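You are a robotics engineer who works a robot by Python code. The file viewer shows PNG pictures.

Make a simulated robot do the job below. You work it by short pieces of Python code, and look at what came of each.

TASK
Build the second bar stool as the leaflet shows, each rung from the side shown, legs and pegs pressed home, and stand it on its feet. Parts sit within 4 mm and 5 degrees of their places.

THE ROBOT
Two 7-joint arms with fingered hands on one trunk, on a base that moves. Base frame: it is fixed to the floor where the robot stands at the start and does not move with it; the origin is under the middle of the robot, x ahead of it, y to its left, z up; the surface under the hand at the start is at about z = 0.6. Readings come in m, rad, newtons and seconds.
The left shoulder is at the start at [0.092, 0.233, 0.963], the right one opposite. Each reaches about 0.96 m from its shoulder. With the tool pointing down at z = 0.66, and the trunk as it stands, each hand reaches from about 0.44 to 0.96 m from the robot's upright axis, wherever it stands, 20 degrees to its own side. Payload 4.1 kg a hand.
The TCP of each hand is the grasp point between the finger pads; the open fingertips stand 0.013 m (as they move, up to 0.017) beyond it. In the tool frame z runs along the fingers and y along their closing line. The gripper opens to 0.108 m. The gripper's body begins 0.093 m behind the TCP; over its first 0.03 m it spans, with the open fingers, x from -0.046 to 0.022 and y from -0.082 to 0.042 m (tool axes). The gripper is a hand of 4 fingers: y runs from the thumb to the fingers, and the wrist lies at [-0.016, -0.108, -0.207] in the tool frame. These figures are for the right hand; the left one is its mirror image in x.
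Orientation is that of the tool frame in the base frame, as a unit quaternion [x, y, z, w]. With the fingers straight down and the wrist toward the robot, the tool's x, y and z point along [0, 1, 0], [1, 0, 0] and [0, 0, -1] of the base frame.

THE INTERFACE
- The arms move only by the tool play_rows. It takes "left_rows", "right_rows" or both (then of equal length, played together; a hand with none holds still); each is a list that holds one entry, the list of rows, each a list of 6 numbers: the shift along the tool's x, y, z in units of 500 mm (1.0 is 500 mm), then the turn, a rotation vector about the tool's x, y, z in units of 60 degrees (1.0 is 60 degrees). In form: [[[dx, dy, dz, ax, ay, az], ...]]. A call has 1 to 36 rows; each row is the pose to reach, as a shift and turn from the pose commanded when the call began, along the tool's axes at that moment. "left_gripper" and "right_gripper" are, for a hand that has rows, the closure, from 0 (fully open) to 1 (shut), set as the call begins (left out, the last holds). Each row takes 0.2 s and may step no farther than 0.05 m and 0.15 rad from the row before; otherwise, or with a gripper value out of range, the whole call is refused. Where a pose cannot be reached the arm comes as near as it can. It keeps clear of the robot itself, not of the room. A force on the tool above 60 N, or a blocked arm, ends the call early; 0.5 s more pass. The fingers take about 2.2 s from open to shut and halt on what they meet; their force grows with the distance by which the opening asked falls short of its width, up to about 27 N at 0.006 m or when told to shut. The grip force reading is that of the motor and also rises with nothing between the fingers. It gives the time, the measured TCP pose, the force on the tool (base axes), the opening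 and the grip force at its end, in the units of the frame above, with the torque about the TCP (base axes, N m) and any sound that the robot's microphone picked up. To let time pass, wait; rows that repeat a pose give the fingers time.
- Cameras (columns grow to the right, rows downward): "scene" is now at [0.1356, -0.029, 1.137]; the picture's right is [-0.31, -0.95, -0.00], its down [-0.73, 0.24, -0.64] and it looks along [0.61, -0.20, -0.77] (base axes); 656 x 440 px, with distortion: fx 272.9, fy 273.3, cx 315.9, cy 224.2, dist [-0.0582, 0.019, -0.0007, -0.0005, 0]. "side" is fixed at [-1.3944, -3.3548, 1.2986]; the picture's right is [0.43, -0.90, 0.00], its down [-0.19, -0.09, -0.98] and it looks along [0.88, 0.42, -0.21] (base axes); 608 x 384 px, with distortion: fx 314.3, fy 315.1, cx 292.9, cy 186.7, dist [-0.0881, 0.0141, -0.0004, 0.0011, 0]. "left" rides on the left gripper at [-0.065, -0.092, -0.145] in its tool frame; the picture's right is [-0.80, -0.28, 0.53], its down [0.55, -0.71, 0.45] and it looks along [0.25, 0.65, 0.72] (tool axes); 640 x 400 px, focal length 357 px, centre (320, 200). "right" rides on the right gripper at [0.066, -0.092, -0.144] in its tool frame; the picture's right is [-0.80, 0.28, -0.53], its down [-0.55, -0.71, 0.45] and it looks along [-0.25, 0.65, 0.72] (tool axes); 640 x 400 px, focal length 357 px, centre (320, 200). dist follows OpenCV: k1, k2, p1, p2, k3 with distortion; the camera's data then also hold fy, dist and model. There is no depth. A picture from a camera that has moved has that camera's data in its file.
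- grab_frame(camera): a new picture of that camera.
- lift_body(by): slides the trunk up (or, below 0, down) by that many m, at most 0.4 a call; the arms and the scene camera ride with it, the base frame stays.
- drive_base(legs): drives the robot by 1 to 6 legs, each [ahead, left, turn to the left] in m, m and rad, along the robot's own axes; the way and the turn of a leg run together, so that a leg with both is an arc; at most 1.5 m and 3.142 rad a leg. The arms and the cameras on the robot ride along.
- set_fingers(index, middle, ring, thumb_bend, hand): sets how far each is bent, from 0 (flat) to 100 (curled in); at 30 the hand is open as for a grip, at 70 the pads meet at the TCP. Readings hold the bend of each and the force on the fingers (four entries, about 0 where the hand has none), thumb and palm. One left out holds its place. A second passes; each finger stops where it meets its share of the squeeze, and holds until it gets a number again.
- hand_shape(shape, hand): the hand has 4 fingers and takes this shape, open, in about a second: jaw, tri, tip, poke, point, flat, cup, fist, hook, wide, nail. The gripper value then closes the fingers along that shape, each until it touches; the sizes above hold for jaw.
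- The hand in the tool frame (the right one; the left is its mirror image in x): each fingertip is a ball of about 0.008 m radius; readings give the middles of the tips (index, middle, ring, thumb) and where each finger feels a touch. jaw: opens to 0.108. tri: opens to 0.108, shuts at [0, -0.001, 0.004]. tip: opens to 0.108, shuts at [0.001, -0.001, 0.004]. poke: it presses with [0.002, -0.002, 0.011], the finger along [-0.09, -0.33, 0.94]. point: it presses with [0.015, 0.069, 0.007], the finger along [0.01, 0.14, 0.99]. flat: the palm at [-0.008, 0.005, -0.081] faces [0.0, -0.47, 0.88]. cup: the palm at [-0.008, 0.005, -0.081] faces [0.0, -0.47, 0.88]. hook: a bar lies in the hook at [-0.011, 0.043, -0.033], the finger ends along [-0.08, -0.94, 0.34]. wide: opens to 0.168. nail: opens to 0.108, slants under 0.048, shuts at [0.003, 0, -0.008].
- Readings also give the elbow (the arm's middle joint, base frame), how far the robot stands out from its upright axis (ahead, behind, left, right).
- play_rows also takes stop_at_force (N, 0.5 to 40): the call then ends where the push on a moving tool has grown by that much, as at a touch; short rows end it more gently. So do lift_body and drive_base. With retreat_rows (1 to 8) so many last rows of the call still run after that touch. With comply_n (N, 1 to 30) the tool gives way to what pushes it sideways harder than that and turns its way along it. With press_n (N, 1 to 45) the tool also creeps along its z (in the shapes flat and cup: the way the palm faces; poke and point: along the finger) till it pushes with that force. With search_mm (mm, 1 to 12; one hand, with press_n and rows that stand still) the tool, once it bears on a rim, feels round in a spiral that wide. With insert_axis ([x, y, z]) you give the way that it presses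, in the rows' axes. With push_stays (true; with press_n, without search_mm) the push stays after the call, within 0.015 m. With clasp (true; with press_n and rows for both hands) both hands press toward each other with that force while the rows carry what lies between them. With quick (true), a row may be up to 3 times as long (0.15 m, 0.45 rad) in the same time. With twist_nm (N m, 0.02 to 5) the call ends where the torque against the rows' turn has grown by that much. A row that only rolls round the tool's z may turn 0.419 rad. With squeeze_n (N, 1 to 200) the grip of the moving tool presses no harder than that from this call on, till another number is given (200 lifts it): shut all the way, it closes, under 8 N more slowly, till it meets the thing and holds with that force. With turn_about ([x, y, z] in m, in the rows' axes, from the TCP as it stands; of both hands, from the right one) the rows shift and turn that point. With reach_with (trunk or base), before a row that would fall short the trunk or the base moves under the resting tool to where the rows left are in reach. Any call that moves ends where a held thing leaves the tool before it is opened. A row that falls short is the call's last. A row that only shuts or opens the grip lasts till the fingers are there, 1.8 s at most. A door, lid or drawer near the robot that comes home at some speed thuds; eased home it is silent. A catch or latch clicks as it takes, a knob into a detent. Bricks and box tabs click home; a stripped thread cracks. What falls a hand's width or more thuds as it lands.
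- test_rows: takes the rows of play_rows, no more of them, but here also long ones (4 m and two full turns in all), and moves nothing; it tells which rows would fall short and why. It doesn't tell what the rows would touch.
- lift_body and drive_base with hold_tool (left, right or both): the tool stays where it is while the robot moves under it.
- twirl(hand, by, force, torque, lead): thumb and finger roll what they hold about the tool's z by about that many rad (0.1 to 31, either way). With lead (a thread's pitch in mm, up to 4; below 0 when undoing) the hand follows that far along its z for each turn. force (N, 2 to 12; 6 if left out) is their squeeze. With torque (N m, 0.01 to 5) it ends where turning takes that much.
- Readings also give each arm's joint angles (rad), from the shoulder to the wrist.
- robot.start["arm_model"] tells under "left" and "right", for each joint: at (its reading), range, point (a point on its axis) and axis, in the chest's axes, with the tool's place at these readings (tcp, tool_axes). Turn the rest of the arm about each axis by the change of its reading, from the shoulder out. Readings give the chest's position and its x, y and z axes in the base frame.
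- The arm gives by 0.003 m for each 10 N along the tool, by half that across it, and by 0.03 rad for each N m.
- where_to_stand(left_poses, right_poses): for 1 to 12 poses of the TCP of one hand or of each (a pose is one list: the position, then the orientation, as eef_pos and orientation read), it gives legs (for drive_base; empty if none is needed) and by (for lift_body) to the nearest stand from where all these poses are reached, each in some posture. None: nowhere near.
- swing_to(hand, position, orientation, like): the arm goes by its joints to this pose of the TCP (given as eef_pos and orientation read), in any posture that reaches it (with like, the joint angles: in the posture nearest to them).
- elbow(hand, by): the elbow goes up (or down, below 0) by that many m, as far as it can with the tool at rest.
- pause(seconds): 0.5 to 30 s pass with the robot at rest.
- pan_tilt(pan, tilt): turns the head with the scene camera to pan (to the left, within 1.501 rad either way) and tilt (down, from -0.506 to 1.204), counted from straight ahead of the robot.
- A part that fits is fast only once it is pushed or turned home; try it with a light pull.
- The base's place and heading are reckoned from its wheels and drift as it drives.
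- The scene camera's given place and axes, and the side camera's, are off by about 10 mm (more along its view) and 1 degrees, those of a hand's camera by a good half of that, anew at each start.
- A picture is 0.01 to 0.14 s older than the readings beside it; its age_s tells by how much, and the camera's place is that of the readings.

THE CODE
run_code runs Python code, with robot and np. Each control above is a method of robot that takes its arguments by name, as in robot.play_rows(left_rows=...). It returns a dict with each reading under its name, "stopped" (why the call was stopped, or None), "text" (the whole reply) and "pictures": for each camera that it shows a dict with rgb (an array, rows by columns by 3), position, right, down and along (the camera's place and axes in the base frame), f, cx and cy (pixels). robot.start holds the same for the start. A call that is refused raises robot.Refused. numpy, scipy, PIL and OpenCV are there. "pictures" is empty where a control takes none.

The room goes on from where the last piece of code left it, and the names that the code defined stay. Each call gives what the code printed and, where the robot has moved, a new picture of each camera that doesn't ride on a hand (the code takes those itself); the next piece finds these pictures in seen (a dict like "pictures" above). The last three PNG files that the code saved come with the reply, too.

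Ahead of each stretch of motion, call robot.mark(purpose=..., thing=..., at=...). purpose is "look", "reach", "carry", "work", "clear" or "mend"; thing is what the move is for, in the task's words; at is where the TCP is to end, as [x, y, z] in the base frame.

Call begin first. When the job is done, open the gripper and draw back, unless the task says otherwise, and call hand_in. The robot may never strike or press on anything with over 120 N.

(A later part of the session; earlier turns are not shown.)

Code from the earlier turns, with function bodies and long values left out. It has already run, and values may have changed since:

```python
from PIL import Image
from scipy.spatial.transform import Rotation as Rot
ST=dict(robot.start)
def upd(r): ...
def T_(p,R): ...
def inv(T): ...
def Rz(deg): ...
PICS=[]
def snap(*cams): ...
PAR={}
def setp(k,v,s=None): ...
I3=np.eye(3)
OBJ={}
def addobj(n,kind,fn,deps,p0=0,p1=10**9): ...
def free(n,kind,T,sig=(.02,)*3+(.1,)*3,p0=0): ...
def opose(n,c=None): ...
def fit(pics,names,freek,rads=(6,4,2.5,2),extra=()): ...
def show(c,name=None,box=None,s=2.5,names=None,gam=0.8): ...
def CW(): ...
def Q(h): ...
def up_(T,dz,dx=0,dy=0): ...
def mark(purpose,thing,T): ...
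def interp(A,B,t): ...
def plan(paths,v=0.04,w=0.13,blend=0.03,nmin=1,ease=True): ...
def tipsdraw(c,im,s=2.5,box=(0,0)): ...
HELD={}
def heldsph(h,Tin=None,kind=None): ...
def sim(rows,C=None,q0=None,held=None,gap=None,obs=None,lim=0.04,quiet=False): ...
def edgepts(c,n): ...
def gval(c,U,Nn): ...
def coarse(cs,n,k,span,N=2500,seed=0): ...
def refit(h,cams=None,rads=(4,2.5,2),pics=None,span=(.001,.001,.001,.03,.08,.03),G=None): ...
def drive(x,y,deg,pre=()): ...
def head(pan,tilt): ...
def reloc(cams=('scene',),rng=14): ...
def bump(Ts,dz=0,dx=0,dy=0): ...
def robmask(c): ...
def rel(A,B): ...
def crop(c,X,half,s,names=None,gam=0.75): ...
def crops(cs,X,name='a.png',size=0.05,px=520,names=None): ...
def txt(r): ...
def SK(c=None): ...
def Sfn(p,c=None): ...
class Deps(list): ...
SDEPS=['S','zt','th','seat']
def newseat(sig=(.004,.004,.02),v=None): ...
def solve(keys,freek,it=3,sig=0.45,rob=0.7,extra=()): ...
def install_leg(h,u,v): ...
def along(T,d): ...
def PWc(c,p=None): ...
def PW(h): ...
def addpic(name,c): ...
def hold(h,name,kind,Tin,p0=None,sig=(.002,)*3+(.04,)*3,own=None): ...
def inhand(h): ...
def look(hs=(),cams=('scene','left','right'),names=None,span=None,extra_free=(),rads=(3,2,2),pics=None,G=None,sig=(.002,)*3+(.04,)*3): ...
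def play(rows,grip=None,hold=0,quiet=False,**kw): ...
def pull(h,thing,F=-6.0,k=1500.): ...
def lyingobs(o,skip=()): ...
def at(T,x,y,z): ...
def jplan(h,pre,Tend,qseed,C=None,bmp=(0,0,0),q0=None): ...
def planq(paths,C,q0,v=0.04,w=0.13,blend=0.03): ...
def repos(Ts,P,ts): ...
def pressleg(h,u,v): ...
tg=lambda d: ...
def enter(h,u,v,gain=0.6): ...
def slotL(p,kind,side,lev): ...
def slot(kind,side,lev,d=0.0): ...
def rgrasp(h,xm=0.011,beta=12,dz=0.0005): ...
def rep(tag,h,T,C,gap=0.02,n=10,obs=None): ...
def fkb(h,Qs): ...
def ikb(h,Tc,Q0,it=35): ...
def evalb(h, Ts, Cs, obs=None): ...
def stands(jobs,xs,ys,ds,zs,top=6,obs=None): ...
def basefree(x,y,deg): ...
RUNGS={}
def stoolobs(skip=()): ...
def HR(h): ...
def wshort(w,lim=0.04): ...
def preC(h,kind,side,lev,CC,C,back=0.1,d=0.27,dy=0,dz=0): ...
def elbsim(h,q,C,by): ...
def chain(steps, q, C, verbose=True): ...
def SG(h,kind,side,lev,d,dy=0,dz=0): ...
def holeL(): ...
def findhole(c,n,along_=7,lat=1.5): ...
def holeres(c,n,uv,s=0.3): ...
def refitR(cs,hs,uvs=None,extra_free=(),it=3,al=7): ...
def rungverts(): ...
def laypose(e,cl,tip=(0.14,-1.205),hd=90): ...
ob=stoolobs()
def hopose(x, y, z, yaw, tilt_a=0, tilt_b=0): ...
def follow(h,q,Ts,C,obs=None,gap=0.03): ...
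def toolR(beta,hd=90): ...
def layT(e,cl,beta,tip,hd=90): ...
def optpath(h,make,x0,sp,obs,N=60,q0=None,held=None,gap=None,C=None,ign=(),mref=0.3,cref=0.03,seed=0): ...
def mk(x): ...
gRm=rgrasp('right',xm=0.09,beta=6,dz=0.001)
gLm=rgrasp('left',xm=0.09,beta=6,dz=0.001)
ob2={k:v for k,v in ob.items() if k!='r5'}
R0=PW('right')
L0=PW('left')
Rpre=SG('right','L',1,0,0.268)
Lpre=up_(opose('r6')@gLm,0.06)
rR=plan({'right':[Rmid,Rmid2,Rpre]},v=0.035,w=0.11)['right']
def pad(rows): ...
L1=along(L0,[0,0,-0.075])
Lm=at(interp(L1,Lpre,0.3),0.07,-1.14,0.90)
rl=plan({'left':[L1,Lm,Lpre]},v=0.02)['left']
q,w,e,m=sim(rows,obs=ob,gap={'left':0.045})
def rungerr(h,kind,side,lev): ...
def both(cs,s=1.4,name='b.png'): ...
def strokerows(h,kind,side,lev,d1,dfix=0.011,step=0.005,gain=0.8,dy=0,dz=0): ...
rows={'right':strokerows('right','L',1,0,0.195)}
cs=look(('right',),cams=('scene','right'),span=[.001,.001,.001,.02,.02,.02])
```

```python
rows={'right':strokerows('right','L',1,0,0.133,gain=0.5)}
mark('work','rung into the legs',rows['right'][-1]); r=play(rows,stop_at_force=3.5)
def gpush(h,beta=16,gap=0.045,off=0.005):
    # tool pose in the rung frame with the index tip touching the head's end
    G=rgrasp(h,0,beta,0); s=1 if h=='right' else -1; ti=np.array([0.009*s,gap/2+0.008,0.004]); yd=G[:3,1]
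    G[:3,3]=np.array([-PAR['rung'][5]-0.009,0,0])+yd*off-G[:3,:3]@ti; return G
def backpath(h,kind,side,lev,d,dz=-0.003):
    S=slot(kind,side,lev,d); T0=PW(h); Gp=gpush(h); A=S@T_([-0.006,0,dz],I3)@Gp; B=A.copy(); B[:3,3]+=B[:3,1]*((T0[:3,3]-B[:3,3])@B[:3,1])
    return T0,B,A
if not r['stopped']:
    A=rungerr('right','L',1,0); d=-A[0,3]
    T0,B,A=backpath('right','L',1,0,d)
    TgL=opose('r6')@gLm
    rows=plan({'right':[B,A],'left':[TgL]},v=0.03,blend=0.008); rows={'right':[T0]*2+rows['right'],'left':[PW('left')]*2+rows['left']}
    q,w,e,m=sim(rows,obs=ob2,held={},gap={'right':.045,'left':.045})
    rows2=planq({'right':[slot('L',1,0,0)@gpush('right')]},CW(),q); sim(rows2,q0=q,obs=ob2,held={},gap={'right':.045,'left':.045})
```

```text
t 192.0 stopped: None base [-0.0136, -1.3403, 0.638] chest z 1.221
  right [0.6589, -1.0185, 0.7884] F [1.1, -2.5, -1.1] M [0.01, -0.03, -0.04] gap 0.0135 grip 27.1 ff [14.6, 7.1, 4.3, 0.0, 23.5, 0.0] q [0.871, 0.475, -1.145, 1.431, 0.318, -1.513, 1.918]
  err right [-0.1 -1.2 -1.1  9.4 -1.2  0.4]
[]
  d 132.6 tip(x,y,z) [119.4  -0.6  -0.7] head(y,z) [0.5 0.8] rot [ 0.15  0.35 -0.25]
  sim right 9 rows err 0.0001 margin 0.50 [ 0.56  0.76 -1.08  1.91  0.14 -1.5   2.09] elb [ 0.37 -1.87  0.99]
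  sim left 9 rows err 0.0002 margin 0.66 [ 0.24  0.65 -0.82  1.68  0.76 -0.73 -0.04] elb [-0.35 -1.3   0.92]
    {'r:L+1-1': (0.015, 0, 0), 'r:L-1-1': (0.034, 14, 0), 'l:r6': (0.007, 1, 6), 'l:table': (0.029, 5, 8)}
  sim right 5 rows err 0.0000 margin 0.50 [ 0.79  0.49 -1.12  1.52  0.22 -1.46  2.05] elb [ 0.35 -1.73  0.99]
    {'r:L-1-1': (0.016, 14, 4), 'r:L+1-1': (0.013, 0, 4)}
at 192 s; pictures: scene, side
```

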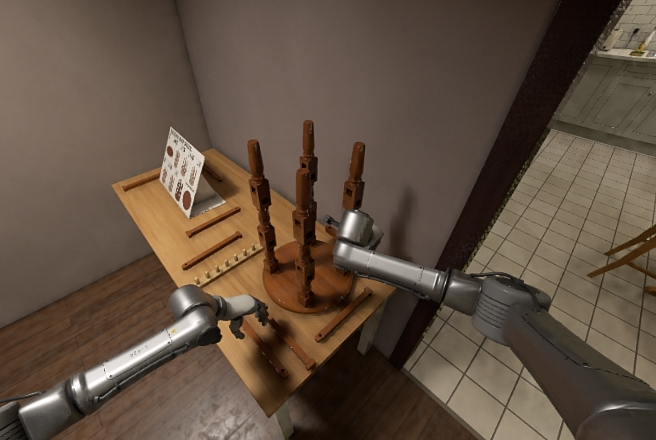

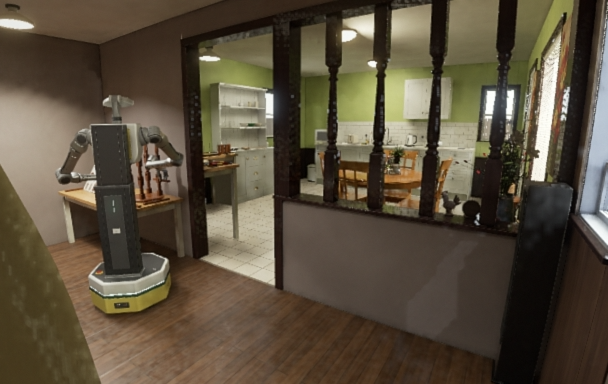

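```python
rows={h:[v[0]]+v for h,v in rows.items()}
Hw=PW('right')@inhand('right'); OBJ[HELD['right']]['p1']=len(PICS); HELD.pop('right')
free('L+0a','rung',Hw,sig=(.004,.002,.004,.03,.03,.03),p0=len(PICS))
mark('work','rung into the legs',rows['right'][-1]); r=play(rows,{'right':0.58,'left':0.58})
cs=snap('scene','left','right'); coarse([cs[2]],'L+0a','L+0a',[.003,.001,.003,.01,.02,.01],1200); sd=fit(cs,None,['L+0a','r6'],(3,2,2))
def freeerr(n,kind,side,lev):
    A=inv(slot(kind,side,lev))@opose(n); tip=A@np.array([.252,0,0,1]); e=Rot.from_matrix(A[:3,:3]).as_rotvec()
    print('  d %.1f tip(x,y,z) %s head(y,z) %s rot %s'%(-A[0,3]*1000,(tip[:3]*1000).round(1),(A[1:3,3]*1000).round(1),np.degrees(e).round(2))); return A
freeerr('L+0a','L',1,0); print(sd['L+0a']); print('push pose off',rel(opose('L+0a')@gpush('right'),PW('right'))); print('left off',rel(opose('r6')@gLm,PW('left')))
both(cs); show(cs[0],'a.png',box=(220,180,480,360),s=5)
```

```text
t 196.3 stopped: None base [-0.0136, -1.3403, 0.638] chest z 1.2218
  right [0.6142, -1.1504, 0.7818] F [0.4, 0.4, 0.2] M [-0.01, -0.03, -0.01] gap 0.0453 grip 0.0 ff [0.1, 0.1, 0.0, 0.1, 0.0, 0.0] q [0.565, 0.768, -1.093, 1.92, 0.14, -1.504, 2.098]
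  left [0.2964, -0.8871, 0.6168] F [-0.5, 0.2, 0.0] M [0.02, -0.01, 0.03] gap 0.0455 grip 0.1 ff [0.0, 0.0, 0.1, 0.1, 0.1, 0.0] q [0.241, 0.658, -0.82, 1.689, 0.752, -0.733, -0.035]
  err right [-0.4 -0.6 -0.2 -2.9  4.1 -3.3]
  err left [ 1.7 -0.7 -1.1 -2.4 -4.6  1.8]
[]
pics [(125, 'scene'), (126, 'left'), (127, 'right')]
median resid 0.23 px 1742
  d 132.3 tip(x,y,z) [119.4  -2.6   3.6] head(y,z) [ 2.  -6.4] rot [-0.59 -2.27 -1.06]
[0.0003 0.0006 0.0009 0.0146 0.0059 0.0042]
push pose off [-4.33  2.86 -6.29  0.76 -2.13 -1.01]
left off [ 0.31 -0.71 -1.31  0.11  0.18 -0.18]
at 196 s; pictures: scene, side, b.png, a.png
```

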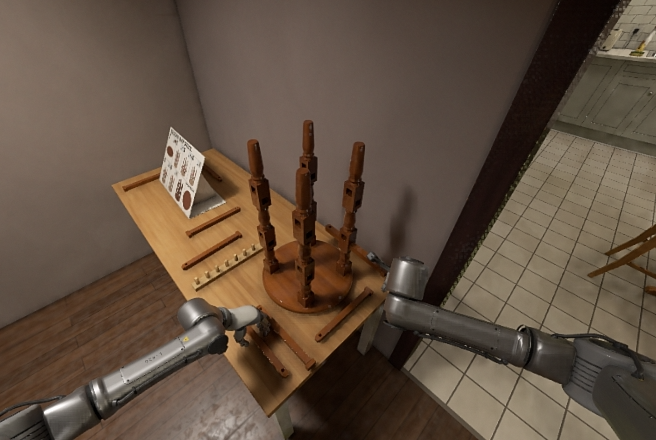

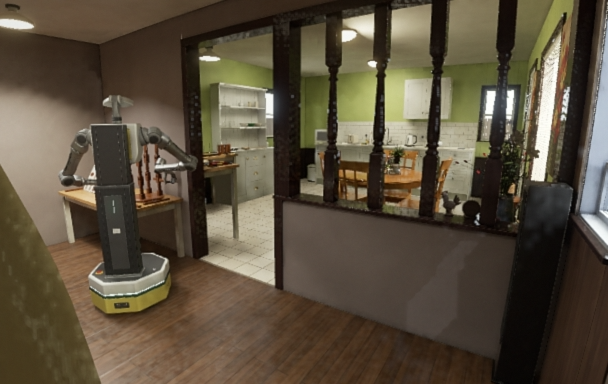

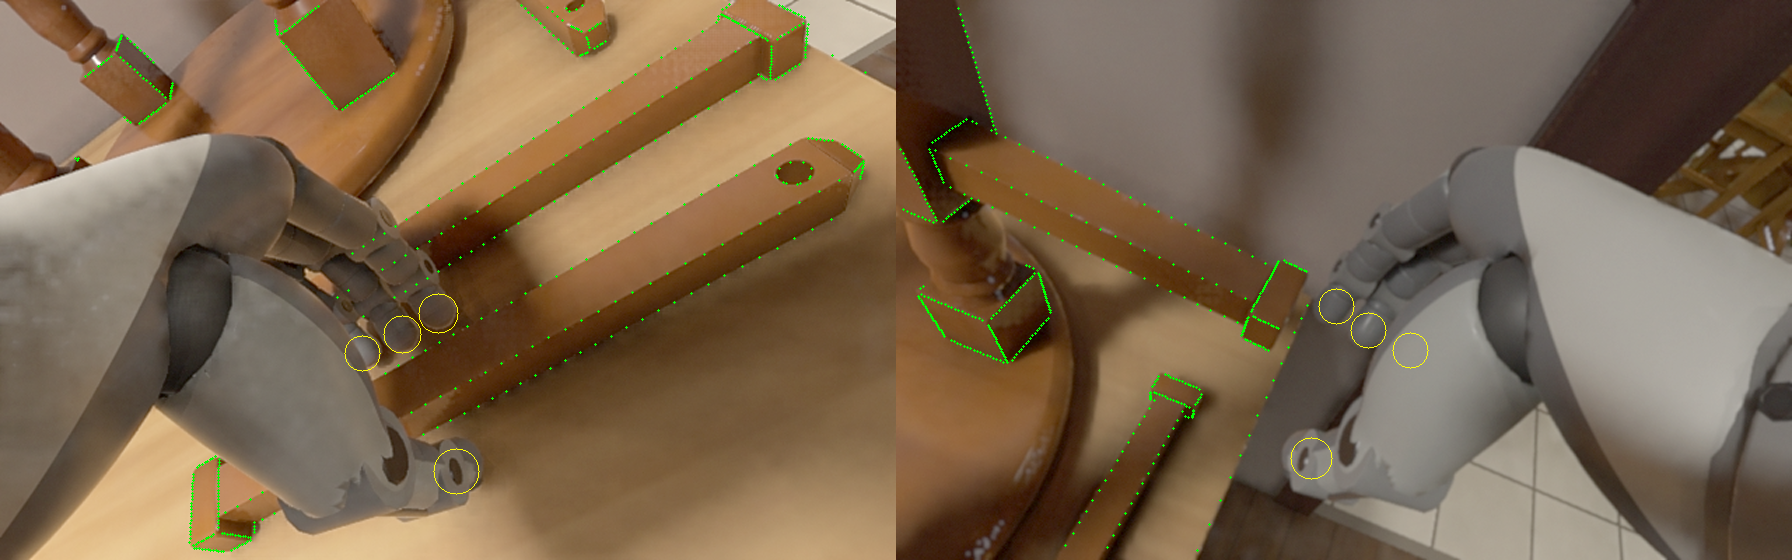

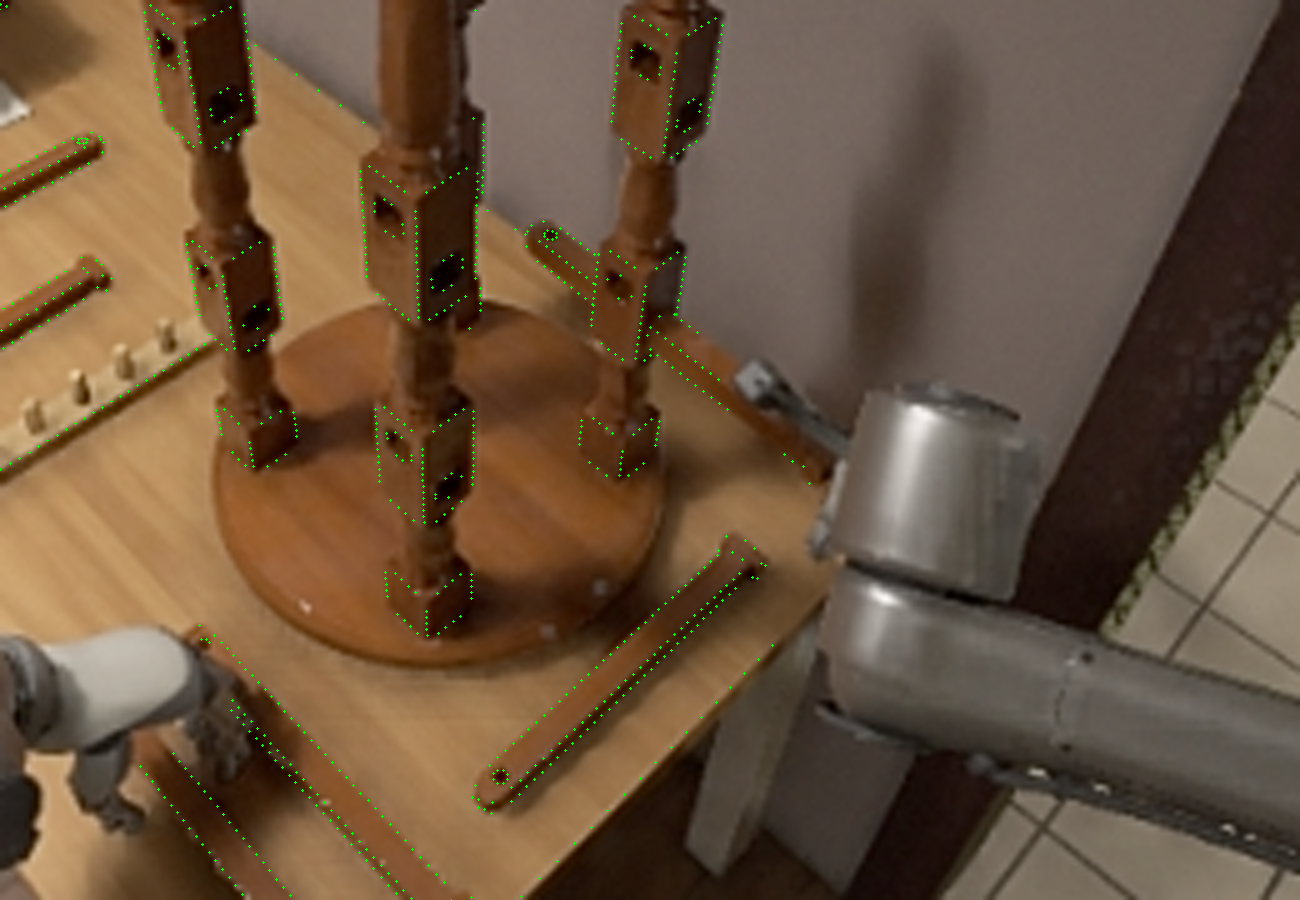

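```python
def pushrows(h,n,kind,side,lev,dend=-0.0015,dlev=0.082,zb=0.0):
    S=slot(kind,side,lev); A=inv(S)@opose(n); d0=-A[0,3]; e=(A@np.array([-0.014,0,0,1]))[1:3]; Gp=gpush(h); T0=PW(h)
    def P(d,f): return S@T_([-d,e[0]*f,e[1]*f+zb*(1-f)],I3)@Gp
    R=T0.copy(); out=[]
    def keepR(T):   # keep the present tool rotation, put the index tip where it belongs
        ti=np.array([0.009*(1 if h=='right' else -1),0.0305,0.004,1]); X=T0.copy(); X[:3,3]+=(T@ti-T0@ti)[:3]; return X
    out=[interp(T0,keepR(P(d0+0.002,1)),t) for t in (0.5,1)]
    for d in np.arange(d0-0.003,dend+0.006,-0.005): out.append(keepR(P(d,np.clip((d-dlev)/(d0-0.003-dlev),0,1))))
    out+=[keepR(P(dend+0.003,0)),keepR(P(dend+0.001,0)),keepR(P(dend,0))]
    return out
rr=pushrows('right','L+0a','L',1,0); print(len(rr))
mark('work','rung home',rr[-1]); r=play({'right':rr,'left':[PW('left')]*len(rr)},{'left':1.0},stop_at_force=4.5)
print(ST.get('right_touch'),ST.get('left_touch'))
def pushd(h,kind,side,lev):
    t=np.r_[ST[h+'_fingertips'][0],1]; p=inv(slot(kind,side,lev))@PW(h)@t; return -(p[0]+0.009+0.0141),p[1:3]
print(pushd('right','L',1,0))
cs=snap('scene','left','right'); both(cs); show(cs[0],'a.png',box=(220,180,480,360),s=5,names=[])
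```

```text
30
t 197.8 stopped: stopped in row 5 (right hand): the force on the tool changed by as much as was asked; the commanded pose now lies on the row's line, as far along as the tool got base [-0.0136, -1.3403, 0.638] chest z 1.2218
  right [0.6131, -1.1392, 0.7785] F [-0.2, -0.7, 0.2] M [0.0, -0.04, 0.03] gap 0.0456 grip 0.0 ff [0.0, 0.0, 0.0, 0.0, 0.0, 0.0] q [0.576, 0.74, -1.094, 1.89, 0.136, -1.503, 2.094]
  left [0.2963, -0.887, 0.6171] F [-0.8, -0.5, 0.9] M [0.02, -0.01, -0.02] gap 0.0139 grip 3.3 ff [1.9, 0.8, 1.1, 0.0, 3.9, 0.1] q [0.241, 0.658, -0.82, 1.689, 0.754, -0.733, -0.035]
  err right [  2.2 128.5   6.   -3.2   1.4  -1.3]
  err left [ 1.6 -0.2 -0.1  0.6 -2.4 -0.6]
["stopped in row 5 (right hand): the force on the tool changed by as much as was asked; the commanded pose now lies on the row's line, as far along as the tool got"]
[[0.009, 0.011, 0.0042], [-0.0088, 0.0088, 0.0039], [-0.0272, 0.0092, -0.0003], [0.0001, -0.0102, 0.0033]] [[-0.0087, 0.0075, 0.0053], [0.0093, 0.0067, 0.0047], [0.0269, 0.0069, 0.0002], [0.001, -0.0122, 0.0035]]
(np.float64(0.12647989120636094), array([-0.0016, -0.0053]))
pics [(128, 'scene'), (129, 'left'), (130, 'right')]
at 198 s; pictures: scene, side, b.png, a.png
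```

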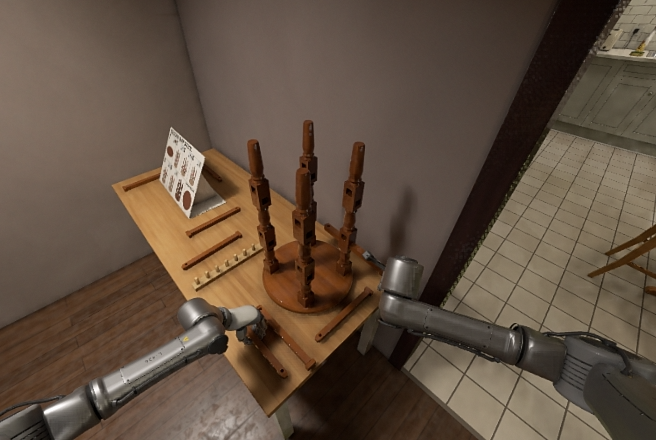

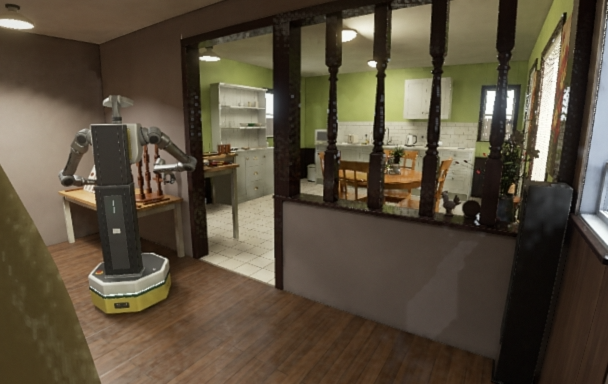

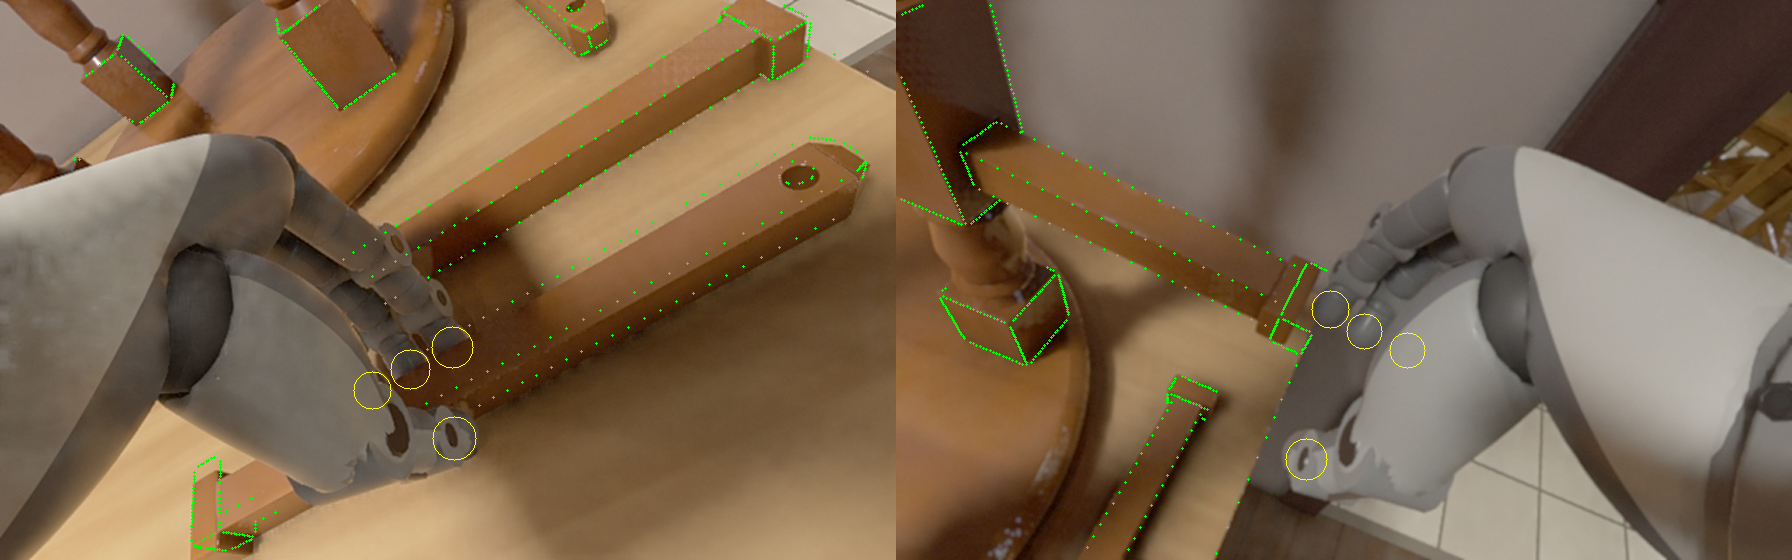

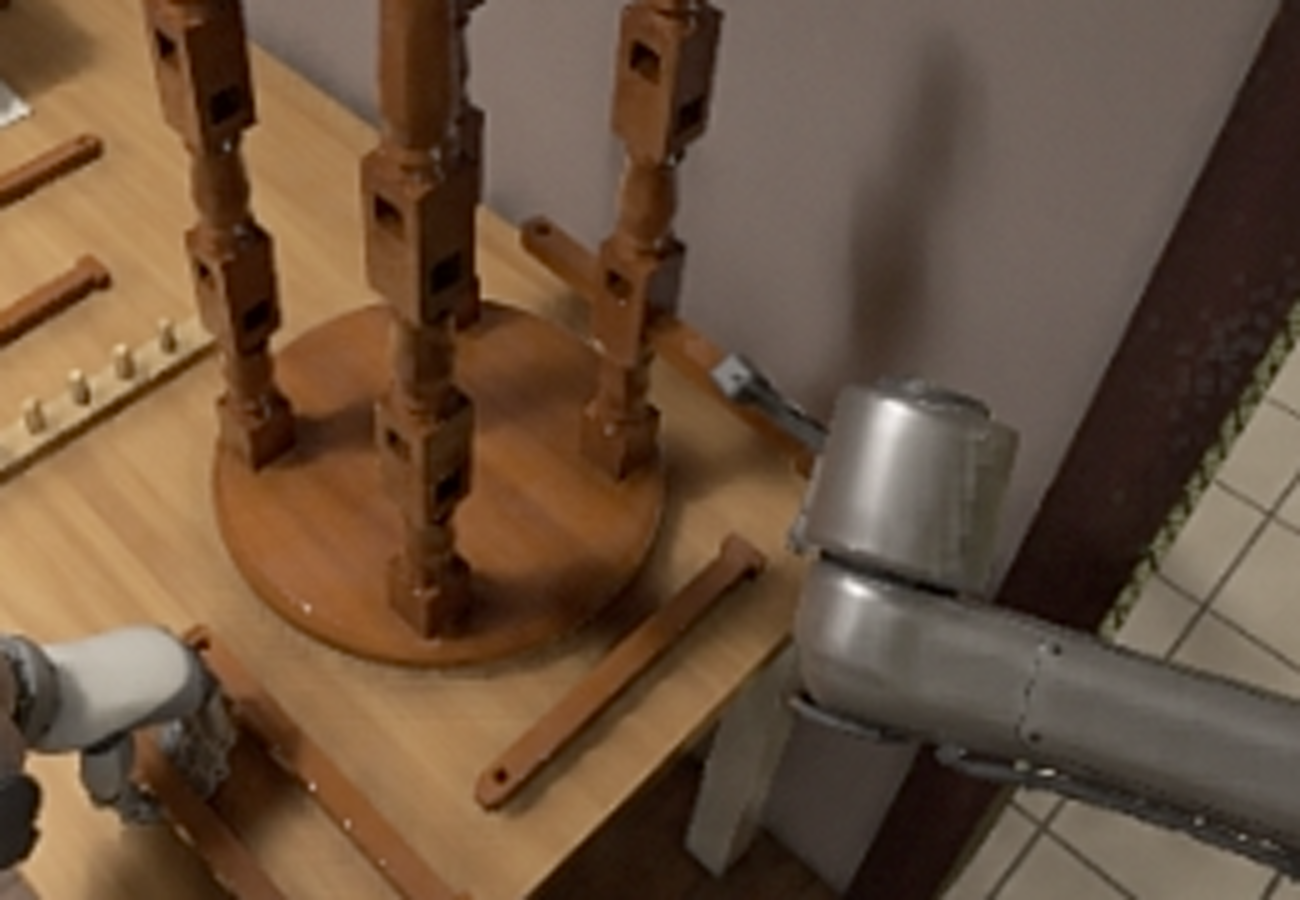

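```python
_upd0=upd
def upd(r):
    if 'time' in r:
        for k in('left_touch','right_touch'): ST.pop(k,None)
    return _upd0(r)
def refree(n,cs,d,sig=(.004,.002,.004,.03,.03,.03),extra=()):
    T=opose(n)@T_([d,0,0],I3); OBJ[n]['p1']=cs[0]['id']; n2=n.split('#')[0]+'#%d'%cs[0]['id']; free(n2,'rung',T,sig=sig,p0=cs[0]['id'])
    own=[c for c in cs if c['cam']!='scene']; coarse(own,n2,n2,[.004,.001,.002,.01,.02,.01],1200); sd=fit(cs,None,[n2]+list(extra),(3,2,2)); return n2
G0=inv(PW('left'))@opose('r6'); OBJ['r6']['p1']=cs[0]['id']; hold('left','r6','rung',G0,p0=cs[0]['id'])
nR=refree('L+0a',cs,0.006,extra=[HELD['left']]); freeerr(nR,'L',1,0); print(pushd('right','L',1,0))
rr=pushrows('right',nR,'L',1,0); print(len(rr),[rel(PW('right'),T)[:3] for T in rr[:3]])
mark('work','rung home',rr[-1]); r=play({'right':rr,'left':[PW('left')]*len(rr)},{'left':1.0},stop_at_force=7)
print(ST.get('right_touch'),ST.get('left_touch')); print(pushd('right','L',1,0))
cs=snap('scene','left','right'); both(cs); show(cs[0],'a.png',box=(220,180,480,360),s=5,names=[])
```

```text
median resid 0.23 px 1710
  d 125.6 tip(x,y,z) [126.2  -3.6   2.4] head(y,z) [ 1.4 -6.9] rot [-0.83 -2.09 -1.14]
(np.float64(0.12711376826360307), array([-0.0018, -0.0062]))
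29 [array([-0.09,  0.3 ,  0.28]), array([-0.18,  0.6 ,  0.57]), array([4.62, 0.61, 1.96])]
t 204.2 stopped: None base [-0.0136, -1.3403, 0.638] chest z 1.2217
  right [0.6351, -1.0109, 0.7855] F [0.2, -0.9, 0.7] M [-0.02, 0.01, -0.1] gap 0.0456 grip 0.1 ff [0.9, 0.0, 0.1, 0.0, 0.0, 0.0] q [0.791, 0.483, -1.119, 1.525, 0.213, -1.468, 2.054]
  left [0.2962, -0.8868, 0.617] F [0.4, 0.2, 0.0] M [-0.02, 0.01, -0.04] gap 0.0107 grip 26.9 ff [15.6, 7.3, 2.9, 0.0, 25.8, 0.1] q [0.241, 0.658, -0.82, 1.689, 0.756, -0.731, -0.035]
  err right [ 0.6 -1.7 -1.   3.4  1.4 -0.6]
  err left [ 1.8 -0.2  0.4  1.1  0.3 -1.4]
[]
[[0.0151, 0.0302, 0.0058], None, None, None] [[-0.0059, 0.0091, 0.0043], [0.0105, 0.007, 0.0037], [0.0275, 0.0054, -0.0009], [0.0016, -0.0113, 0.0034]]
(np.float64(-0.002573126419126971), array([-0.0039,  0.001 ]))
pics [(131, 'scene'), (132, 'left'), (133, 'right')]
at 204 s; pictures: scene, side, b.png, a.png
```

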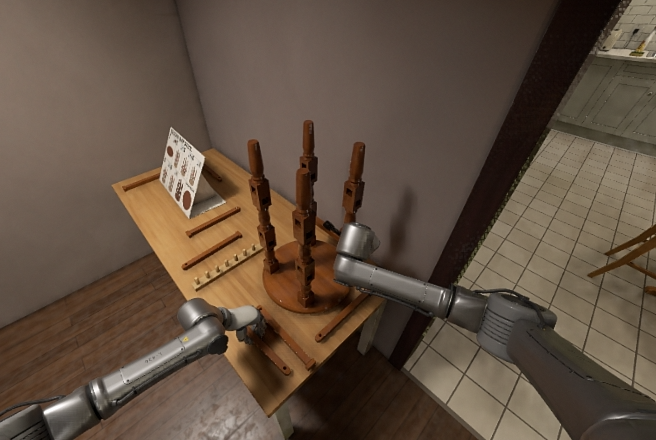

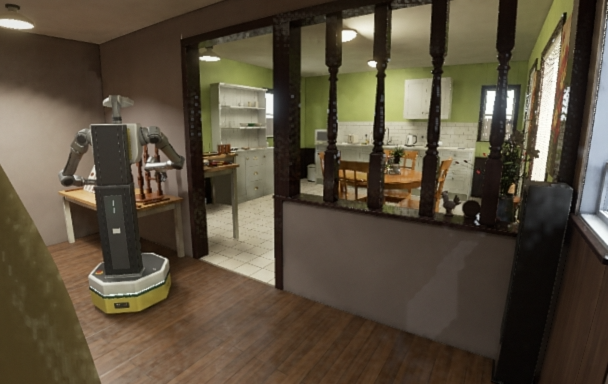

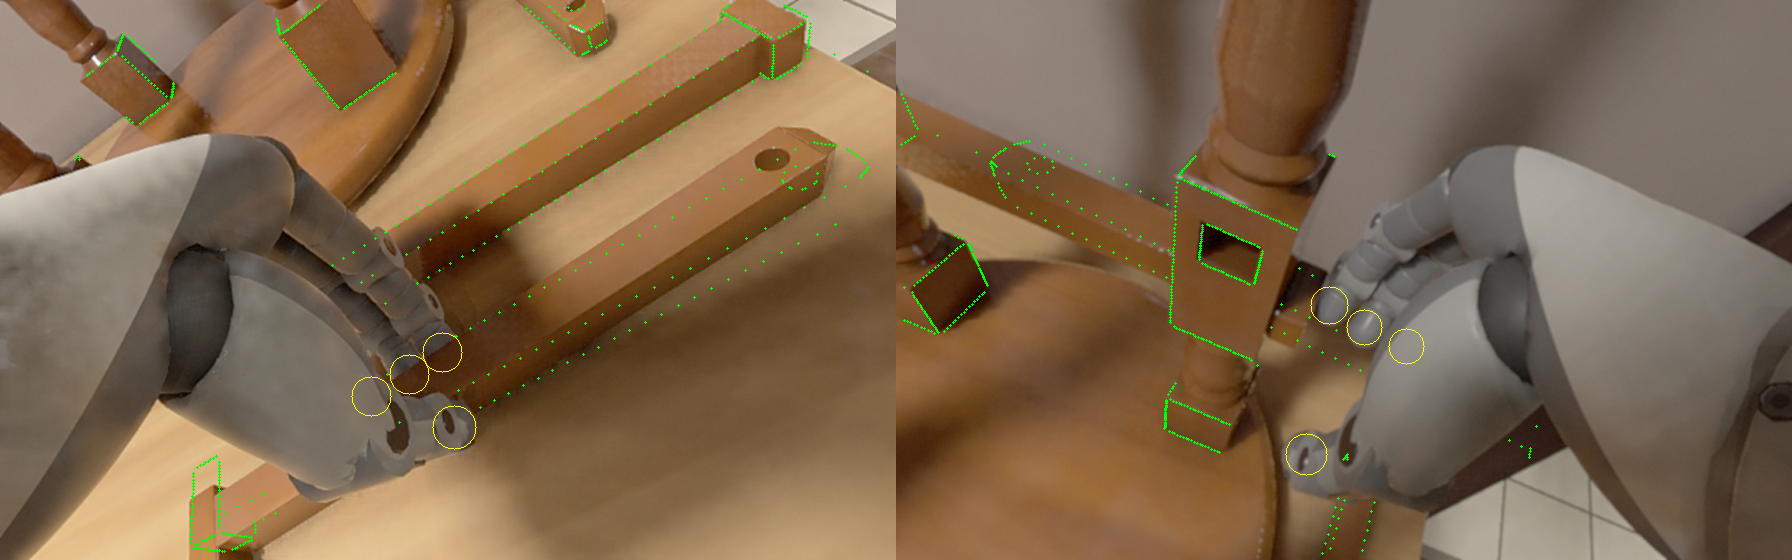

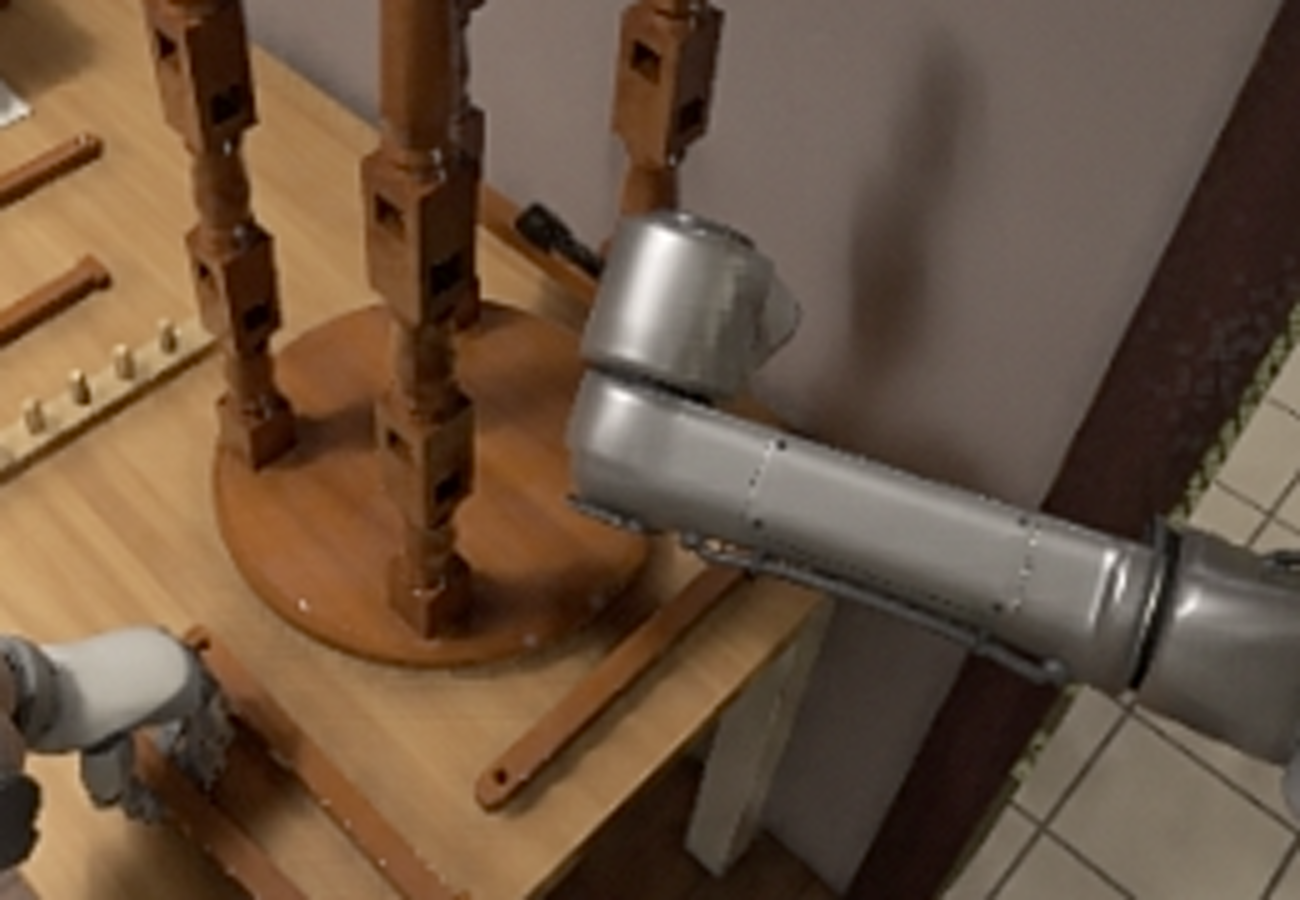

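```python
def install(n,kind,side,lev,cs,old=None):
    if old: OBJ[old]['p1']=cs[0]['id']
    setp('d'+n,[0.,0,0],[.003,.0007,.0007]); addobj(n,'rung',lambda p,c=None:Sfn(p,c)@slotL(p,kind,side,lev)@T_([-p['d'+n][0],p['d'+n][1],p['d'+n][2]],I3),SDEPS,cs[0]['id']); OBJ[n]['own']=['d'+n]; RUNGS[n]=(kind,side,lev)
install('L+0','L',1,0,cs,nR)
cs=look(('left',),pics=cs,span=[.002,.003,.002,.02,.02,.05],extra_free=['dL+0'],sig=(.003,)*3+(.06,)*3); print(PAR['dL+0'],rel(inv(gLm),inhand('left')),pushd('right','L',1,0))
show(cs[2],'a.png',box=(180,100,400,300),s=5,gam=0.55); both(cs)
```

```text
median resid 0.23 px 1642
  inhand left change [  0.8  -2.5  -0.8 -14.6   0.3 -93.4] sd [0.3 0.1 0.1 9.7 2.9 2.1]
  pic d [array([ 0.5,  0. , -0. ,  0.2,  0.7, -0.2]), array([ 0.2,  0.3, -0.8,  0.1,  2.4,  2. ]), array([ 0.6, -0. , -0.4,  0.8,  0.4, -0. ])]
[-0.     -0.0001 -0.0006] [  0.41 -10.86  -0.74   1.     0.19   4.9 ] (np.float64(-0.00232900452105635), array([-0.0029,  0.0013]))
at 204 s; pictures: a.png, b.png
```

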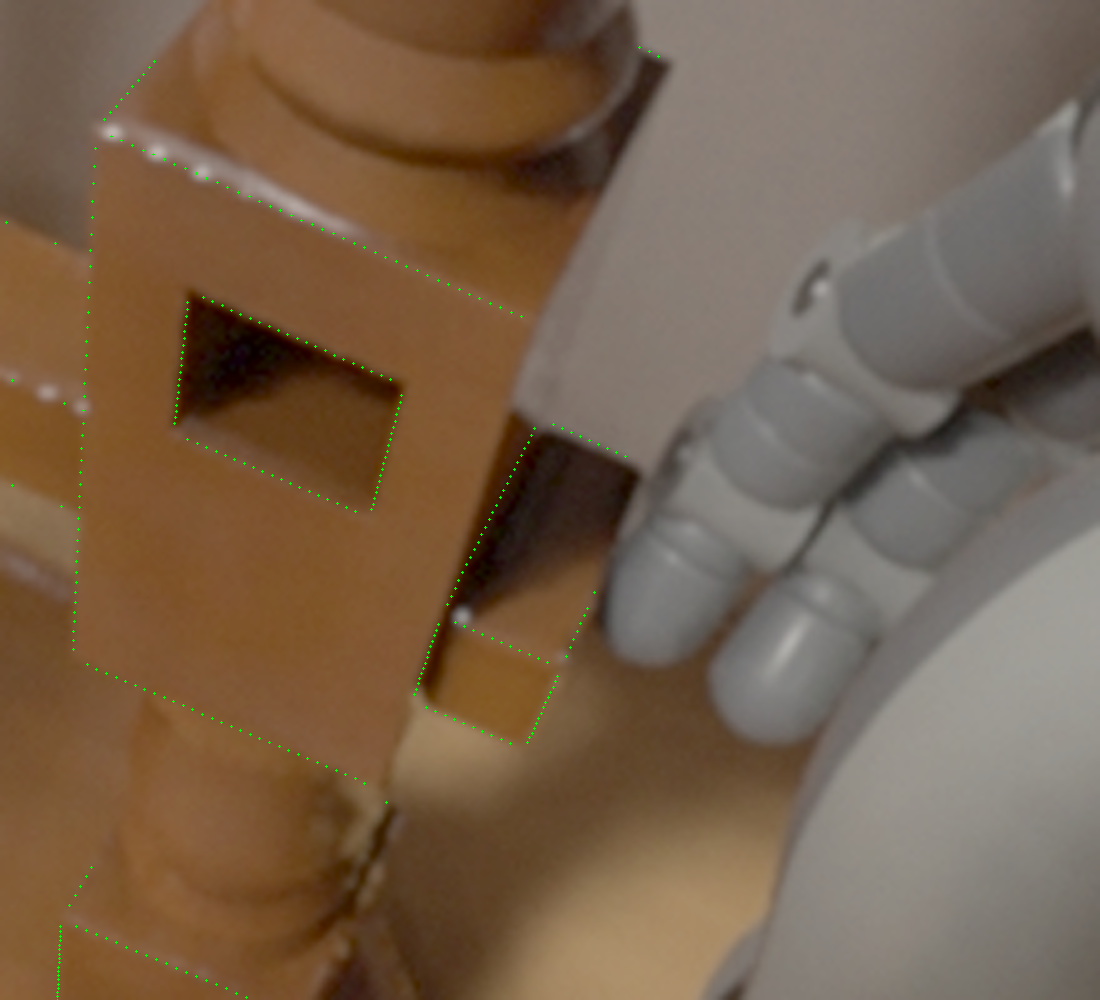

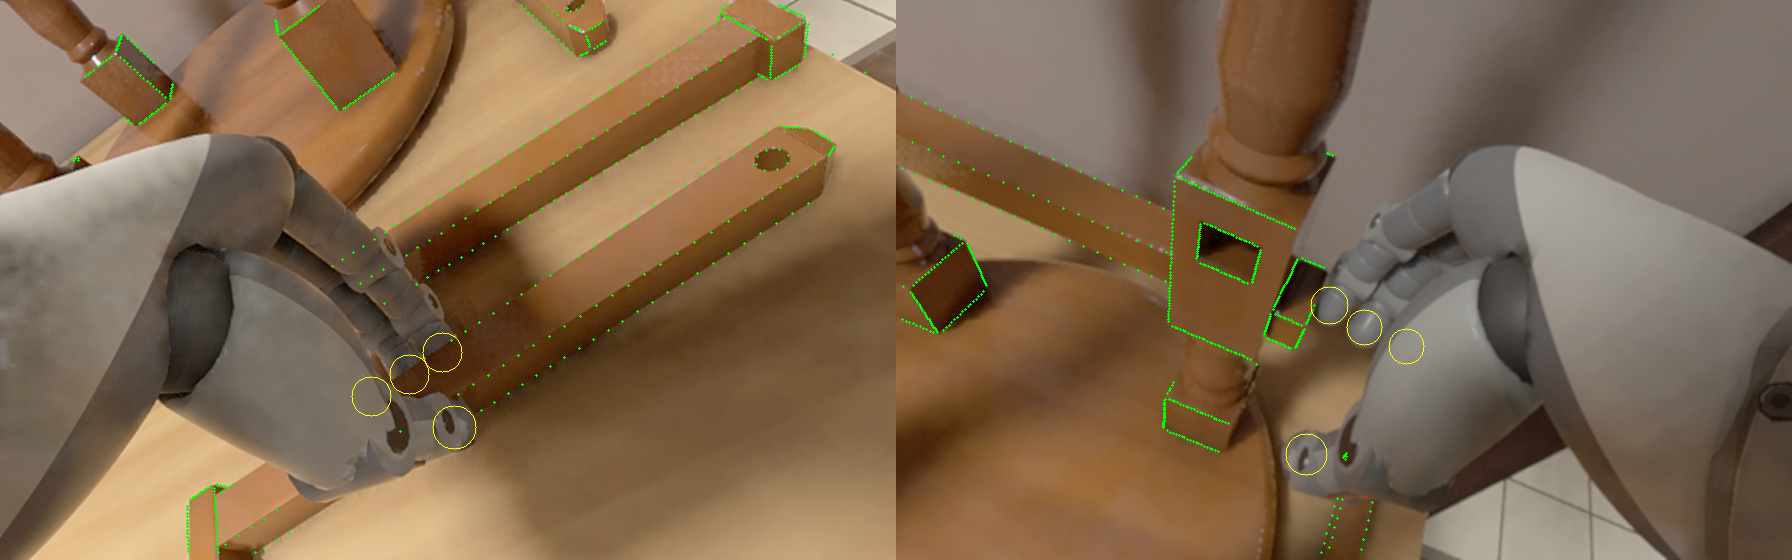

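```python
def gpush(h,beta=16,gap=0.045,off=0.004):
    G=rgrasp(h,0,beta,0); s=1 if h=='right' else -1; ti=np.array([0.009*s,gap/2+0.008,0.004]); yd=G[:3,1]
    G[:3,3]=np.array([-PAR['rung'][5]-0.007,0,0])+yd*off-G[:3,:3]@ti; return G
def pushd(h,kind,side,lev):
    t=np.r_[ST[h+'_fingertips'][0],1]; p=inv(slot(kind,side,lev))@PW(h)@t; return round(-(p[0]+0.007+0.0141),4),p[1:3]
def tabobs(skip=()):
    o=stoolobs(skip)
    for n,ob_ in OBJ.items():
        if ob_['kind']=='rung' and n[0]=='r' and ob_['p1']>len(PICS) and n not in skip: o[n]=(opose(n)@T_([.119,0,0],I3),np.array([.133,.012,.01]))
    o['strip']=(opose('SP')@T_([.16,0,.025],I3),np.array([.16,.012,.025])); return o
C=CW(); q0={'right':Q('right'),'left':Q('left')}; L0=PW('left'); R0=PW('right')
for side in(-1,1):
  for eb in (0,0.08):
    print('== side',side,'elbow',eb)
    Lpre=SG('left','H',side,0,0.268); Lm=at(interp(L0,Lpre,0.3),0.03,-1.25,0.72)
    steps=[('elb','left',eb),('carry',{'left':[up_(L0,0.04),Lm,Lpre]},{'left':heldsph('left')},0.045,tabobs()),
       ('stroke',{'left':[SG('left','H',side,0,0.133)]},{},0.02,tabobs()),
       ('back',{'left':[slot('H',side,0,0.14)@gpush('left')]},{},0.045,tabobs()),
       ('push',{'left':[slot('H',side,0,0.0)@gpush('left')]},{},0.045,tabobs())]
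    chain(steps,q0,C)
```

```text
== side -1 elbow 0
elb left [ 0.24  0.66 -0.82  1.69  0.76 -0.73 -0.04] [-0.35 -1.3   0.92]
carry 14 l m0.15 e0.000 [0.16, 0.11, -0.57, 2.08, -0.43, -1.85, 1.17] 
      {'l:held-table': (0.018, 17), 'l:held-r5b': (0.038, 17), 'l:r5b': (0.022, 1), 'l:held-L-1-1': (0.015, 17)}
stroke 5 l m0.16 e0.000 [0.42, -0.04, -0.58, 1.69, -0.41, -1.79, 1.29] 
      {'l:body': (0.01, 20), 'l-r': (-0.011, 14), 'l:L-1-1': (0.013, 0)}
back 6 l m0.21 e0.000 [0.03, 0.09, -0.62, 2.14, -0.52, -1.72, 1.33] 
      {'l:L-1-1': (0.028, 0), 'l:body': (0.009, 20), 'l-r': (-0.001, 14)}
push 6 l m0.28 e0.000 [0.3, -0.08, -0.62, 1.75, -0.52, -1.69, 1.44] 
      {'l:body': (-0.007, 20), 'l-r': (-0.015, 14), 'l:L-1-1': (0.011, 0)}
== side -1 elbow 0.08
elb left [ 0.54  0.86 -1.38  1.66  0.54 -0.38  0.56] [-0.33 -1.21  1.  ]
carry 14 l m0.05 e0.000 [0.35, 0.48, -0.88, 2.17, -0.07, -1.96, 1.66] 
      {'l:held-table': (0.018, 17), 'l:held-r5b': (0.038, 17), 'l:r5b': (0.022, 1), 'l:held-L-1-1': (0.015, 17)}
stroke 5 l m0.05 e0.000 [0.6, 0.26, -0.9, 1.78, -0.01, -1.89, 1.69] 
      {'l-r': (-0.011, 14), 'l:L-1-1': (0.013, 0)}
back 6 l m0.10 e0.000 [0.26, 0.46, -0.93, 2.21, -0.23, -1.88, 1.82] 
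      {'l:L-1-1': (0.028, 0), 'l-r': (-0.001, 14)}
push 5 l m0.12 e0.000 [0.51, 0.23, -0.93, 1.83, -0.16, -1.84, 1.85] 
      {'l-r': (-0.015, 14), 'l:L-1-1': (0.011, 0)}
== side 1 elbow 0
elb left [ 0.24  0.66 -0.82  1.69  0.76 -0.73 -0.04] [-0.35 -1.3   0.92]
carry 14 l m0.37 e0.000 [0.37, 0.35, -0.34, 1.8, -0.06, -1.64, 1.13] 
      {'l:held-table': (0.018, 17), 'l:held-r5b': (0.038, 17), 'l:r5b': (0.022, 1), 'l:held-L-1+1': (0.015, 17)}
stroke 5 l m0.37 e0.000 [0.63, 0.21, -0.43, 1.4, -0.1, -1.55, 1.24] 
      {'l:L-1+1': (0.013, 0), 'l:L-1-1': (0.017, 31)}
back 6 l m0.43 e0.000 [0.25, 0.3, -0.32, 1.9, -0.14, -1.55, 1.27] 
      {'l:L-1+1': (0.028, 0), 'l:L-1-1': (0.033, 31)}
push 6 l m0.46 e0.000 [0.52, 0.16, -0.42, 1.52, -0.2, -1.49, 1.38] 
      {'l:L-1-1': (0.014, 14), 'l:L-1+1': (0.011, 0)}
== side 1 elbow 0.08
elb left [ 0.54  0.86 -1.38  1.66  0.54 -0.38  0.56] [-0.33 -1.21  1.  ]
carry 14 l m0.43 e0.000 [0.5, 0.74, -0.75, 1.87, 0.26, -1.58, 1.59] 
      {'l:held-table': (0.018, 17), 'l:held-r5b': (0.038, 17), 'l:r5b': (0.022, 1), 'l:held-L-1+1': (0.015, 17)}
stroke 5 l m0.42 e0.000 [0.76, 0.5, -0.85, 1.49, 0.26, -1.54, 1.6] 
      {'l:L-1+1': (0.013, 0), 'l:L-1-1': (0.039, 31)}
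back 6 l m0.45 e0.000 [0.39, 0.72, -0.73, 1.96, 0.12, -1.53, 1.76] 
      {'l:L-1+1': (0.028, 0), 'l:L-1-1': (0.039, 14)}
push 6 l m0.47 e0.000 [0.65, 0.48, -0.82, 1.59, 0.12, -1.51, 1.77] 
      {'l:L-1-1': (0.014, 14), 'l:L-1+1': (0.011, 0)}
at 204 s; pictures: none, as the robot has not moved
```

```python
gRr=gRm@T_([-0.02,0,0],Rz(180)); gRr=T_([0.11,0,0],Rz(180))@T_([-0.1,0,0],I3)@rgrasp('right',0.09,-3,0.001)
print(gRr.round(3))
TB=[opose('r1')@gRm,slot('H',-1,0,0.268)@gRm,slot('H',-1,0,0.133)@gRm,slot('H',-1,0,0.14)@gpush('right'),slot('H',-1,0,0)@gpush('right')]
G,QQ=stands([('right',TB)],np.arange(-0.44,-0.19,0.04),np.arange(-0.9,-0.4,0.05),(-30,-15,0,15),(1.14,1.22,1.3),top=8); print(QQ[0].round(2))
TB2=[opose('r1')@gRr,slot('H',-1,0,0.268)@gRr,slot('H',-1,0,0.133)@gRr]
G2,QQ2=stands([('right',TB2)],np.arange(-0.56,-0.19,0.04),np.arange(-1.5,-0.9,0.05),(15,30,45,60),(1.14,1.22,1.3),top=5); print(QQ2[0].round(2))
```

```text
[[-0.999  0.     0.052  0.11 ]
 [ 0.     1.    -0.    -0.   ]
 [-0.052  0.    -0.999  0.004]
 [ 0.     0.     0.     1.   ]]
[-0.4 -0.5 15.   1.3] [0.51 0.84 0.62 0.84 0.83]
[-0.32 -0.45  0.    1.3 ] [0.48 1.   0.62 0.92 0.81]
[-0.36 -0.45  0.    1.3 ] [0.49 0.97 0.48 1.   0.71]
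[-0.36 -0.45 15.    1.3 ] [0.48 0.84 0.62 0.9  0.77]
[-0.32 -0.45 15.    1.3 ] [0.46 0.9  0.62 0.81 0.86]
[-0.32 -0.5   0.    1.3 ] [0.45 0.89 0.62 0.85 0.86]
[-0.28 -0.45 15.    1.3 ] [0.44 0.87 0.62 0.78 0.78]
[-0.24 -0.45 15.    1.3 ] [0.43 0.83 0.62 0.75 0.68]
[[ 0.44  0.21 -0.68  0.83 -0.03 -1.5   2.48]
 [ 0.41  0.44  1.41  1.19 -0.56 -1.09  0.57]
 [ 0.74  1.4  -1.9   1.04  1.2  -0.58  2.27]
 [-0.19  0.53  0.68  1.45  0.02 -1.17  1.32]
 [-0.03  1.14 -0.31  1.13  0.49 -0.95  2.04]]
[-0.24 -1.05 30.    1.3 ] [0.38 0.4  0.39]
[-0.4  -0.95 15.    1.14] [0.52 0.32 0.32]
[-0.52 -1.1  60.    1.14] [0.41 0.33 0.32]
[-0.44 -1.   30.    1.14] [0.54 0.3  0.35]
[-0.32 -1.15 60.    1.3 ] [0.39 0.44 0.3 ]
[[ 0.87  0.02 -1.74  0.68  1.06 -0.19  0.14]
 [ 0.57  1.65 -2.    2.12 -1.77 -0.31  2.37]
 [-0.1   1.65 -1.09  2.12  0.27  0.06  0.34]]
at 204 s; pictures: none, as the robot has not moved
```

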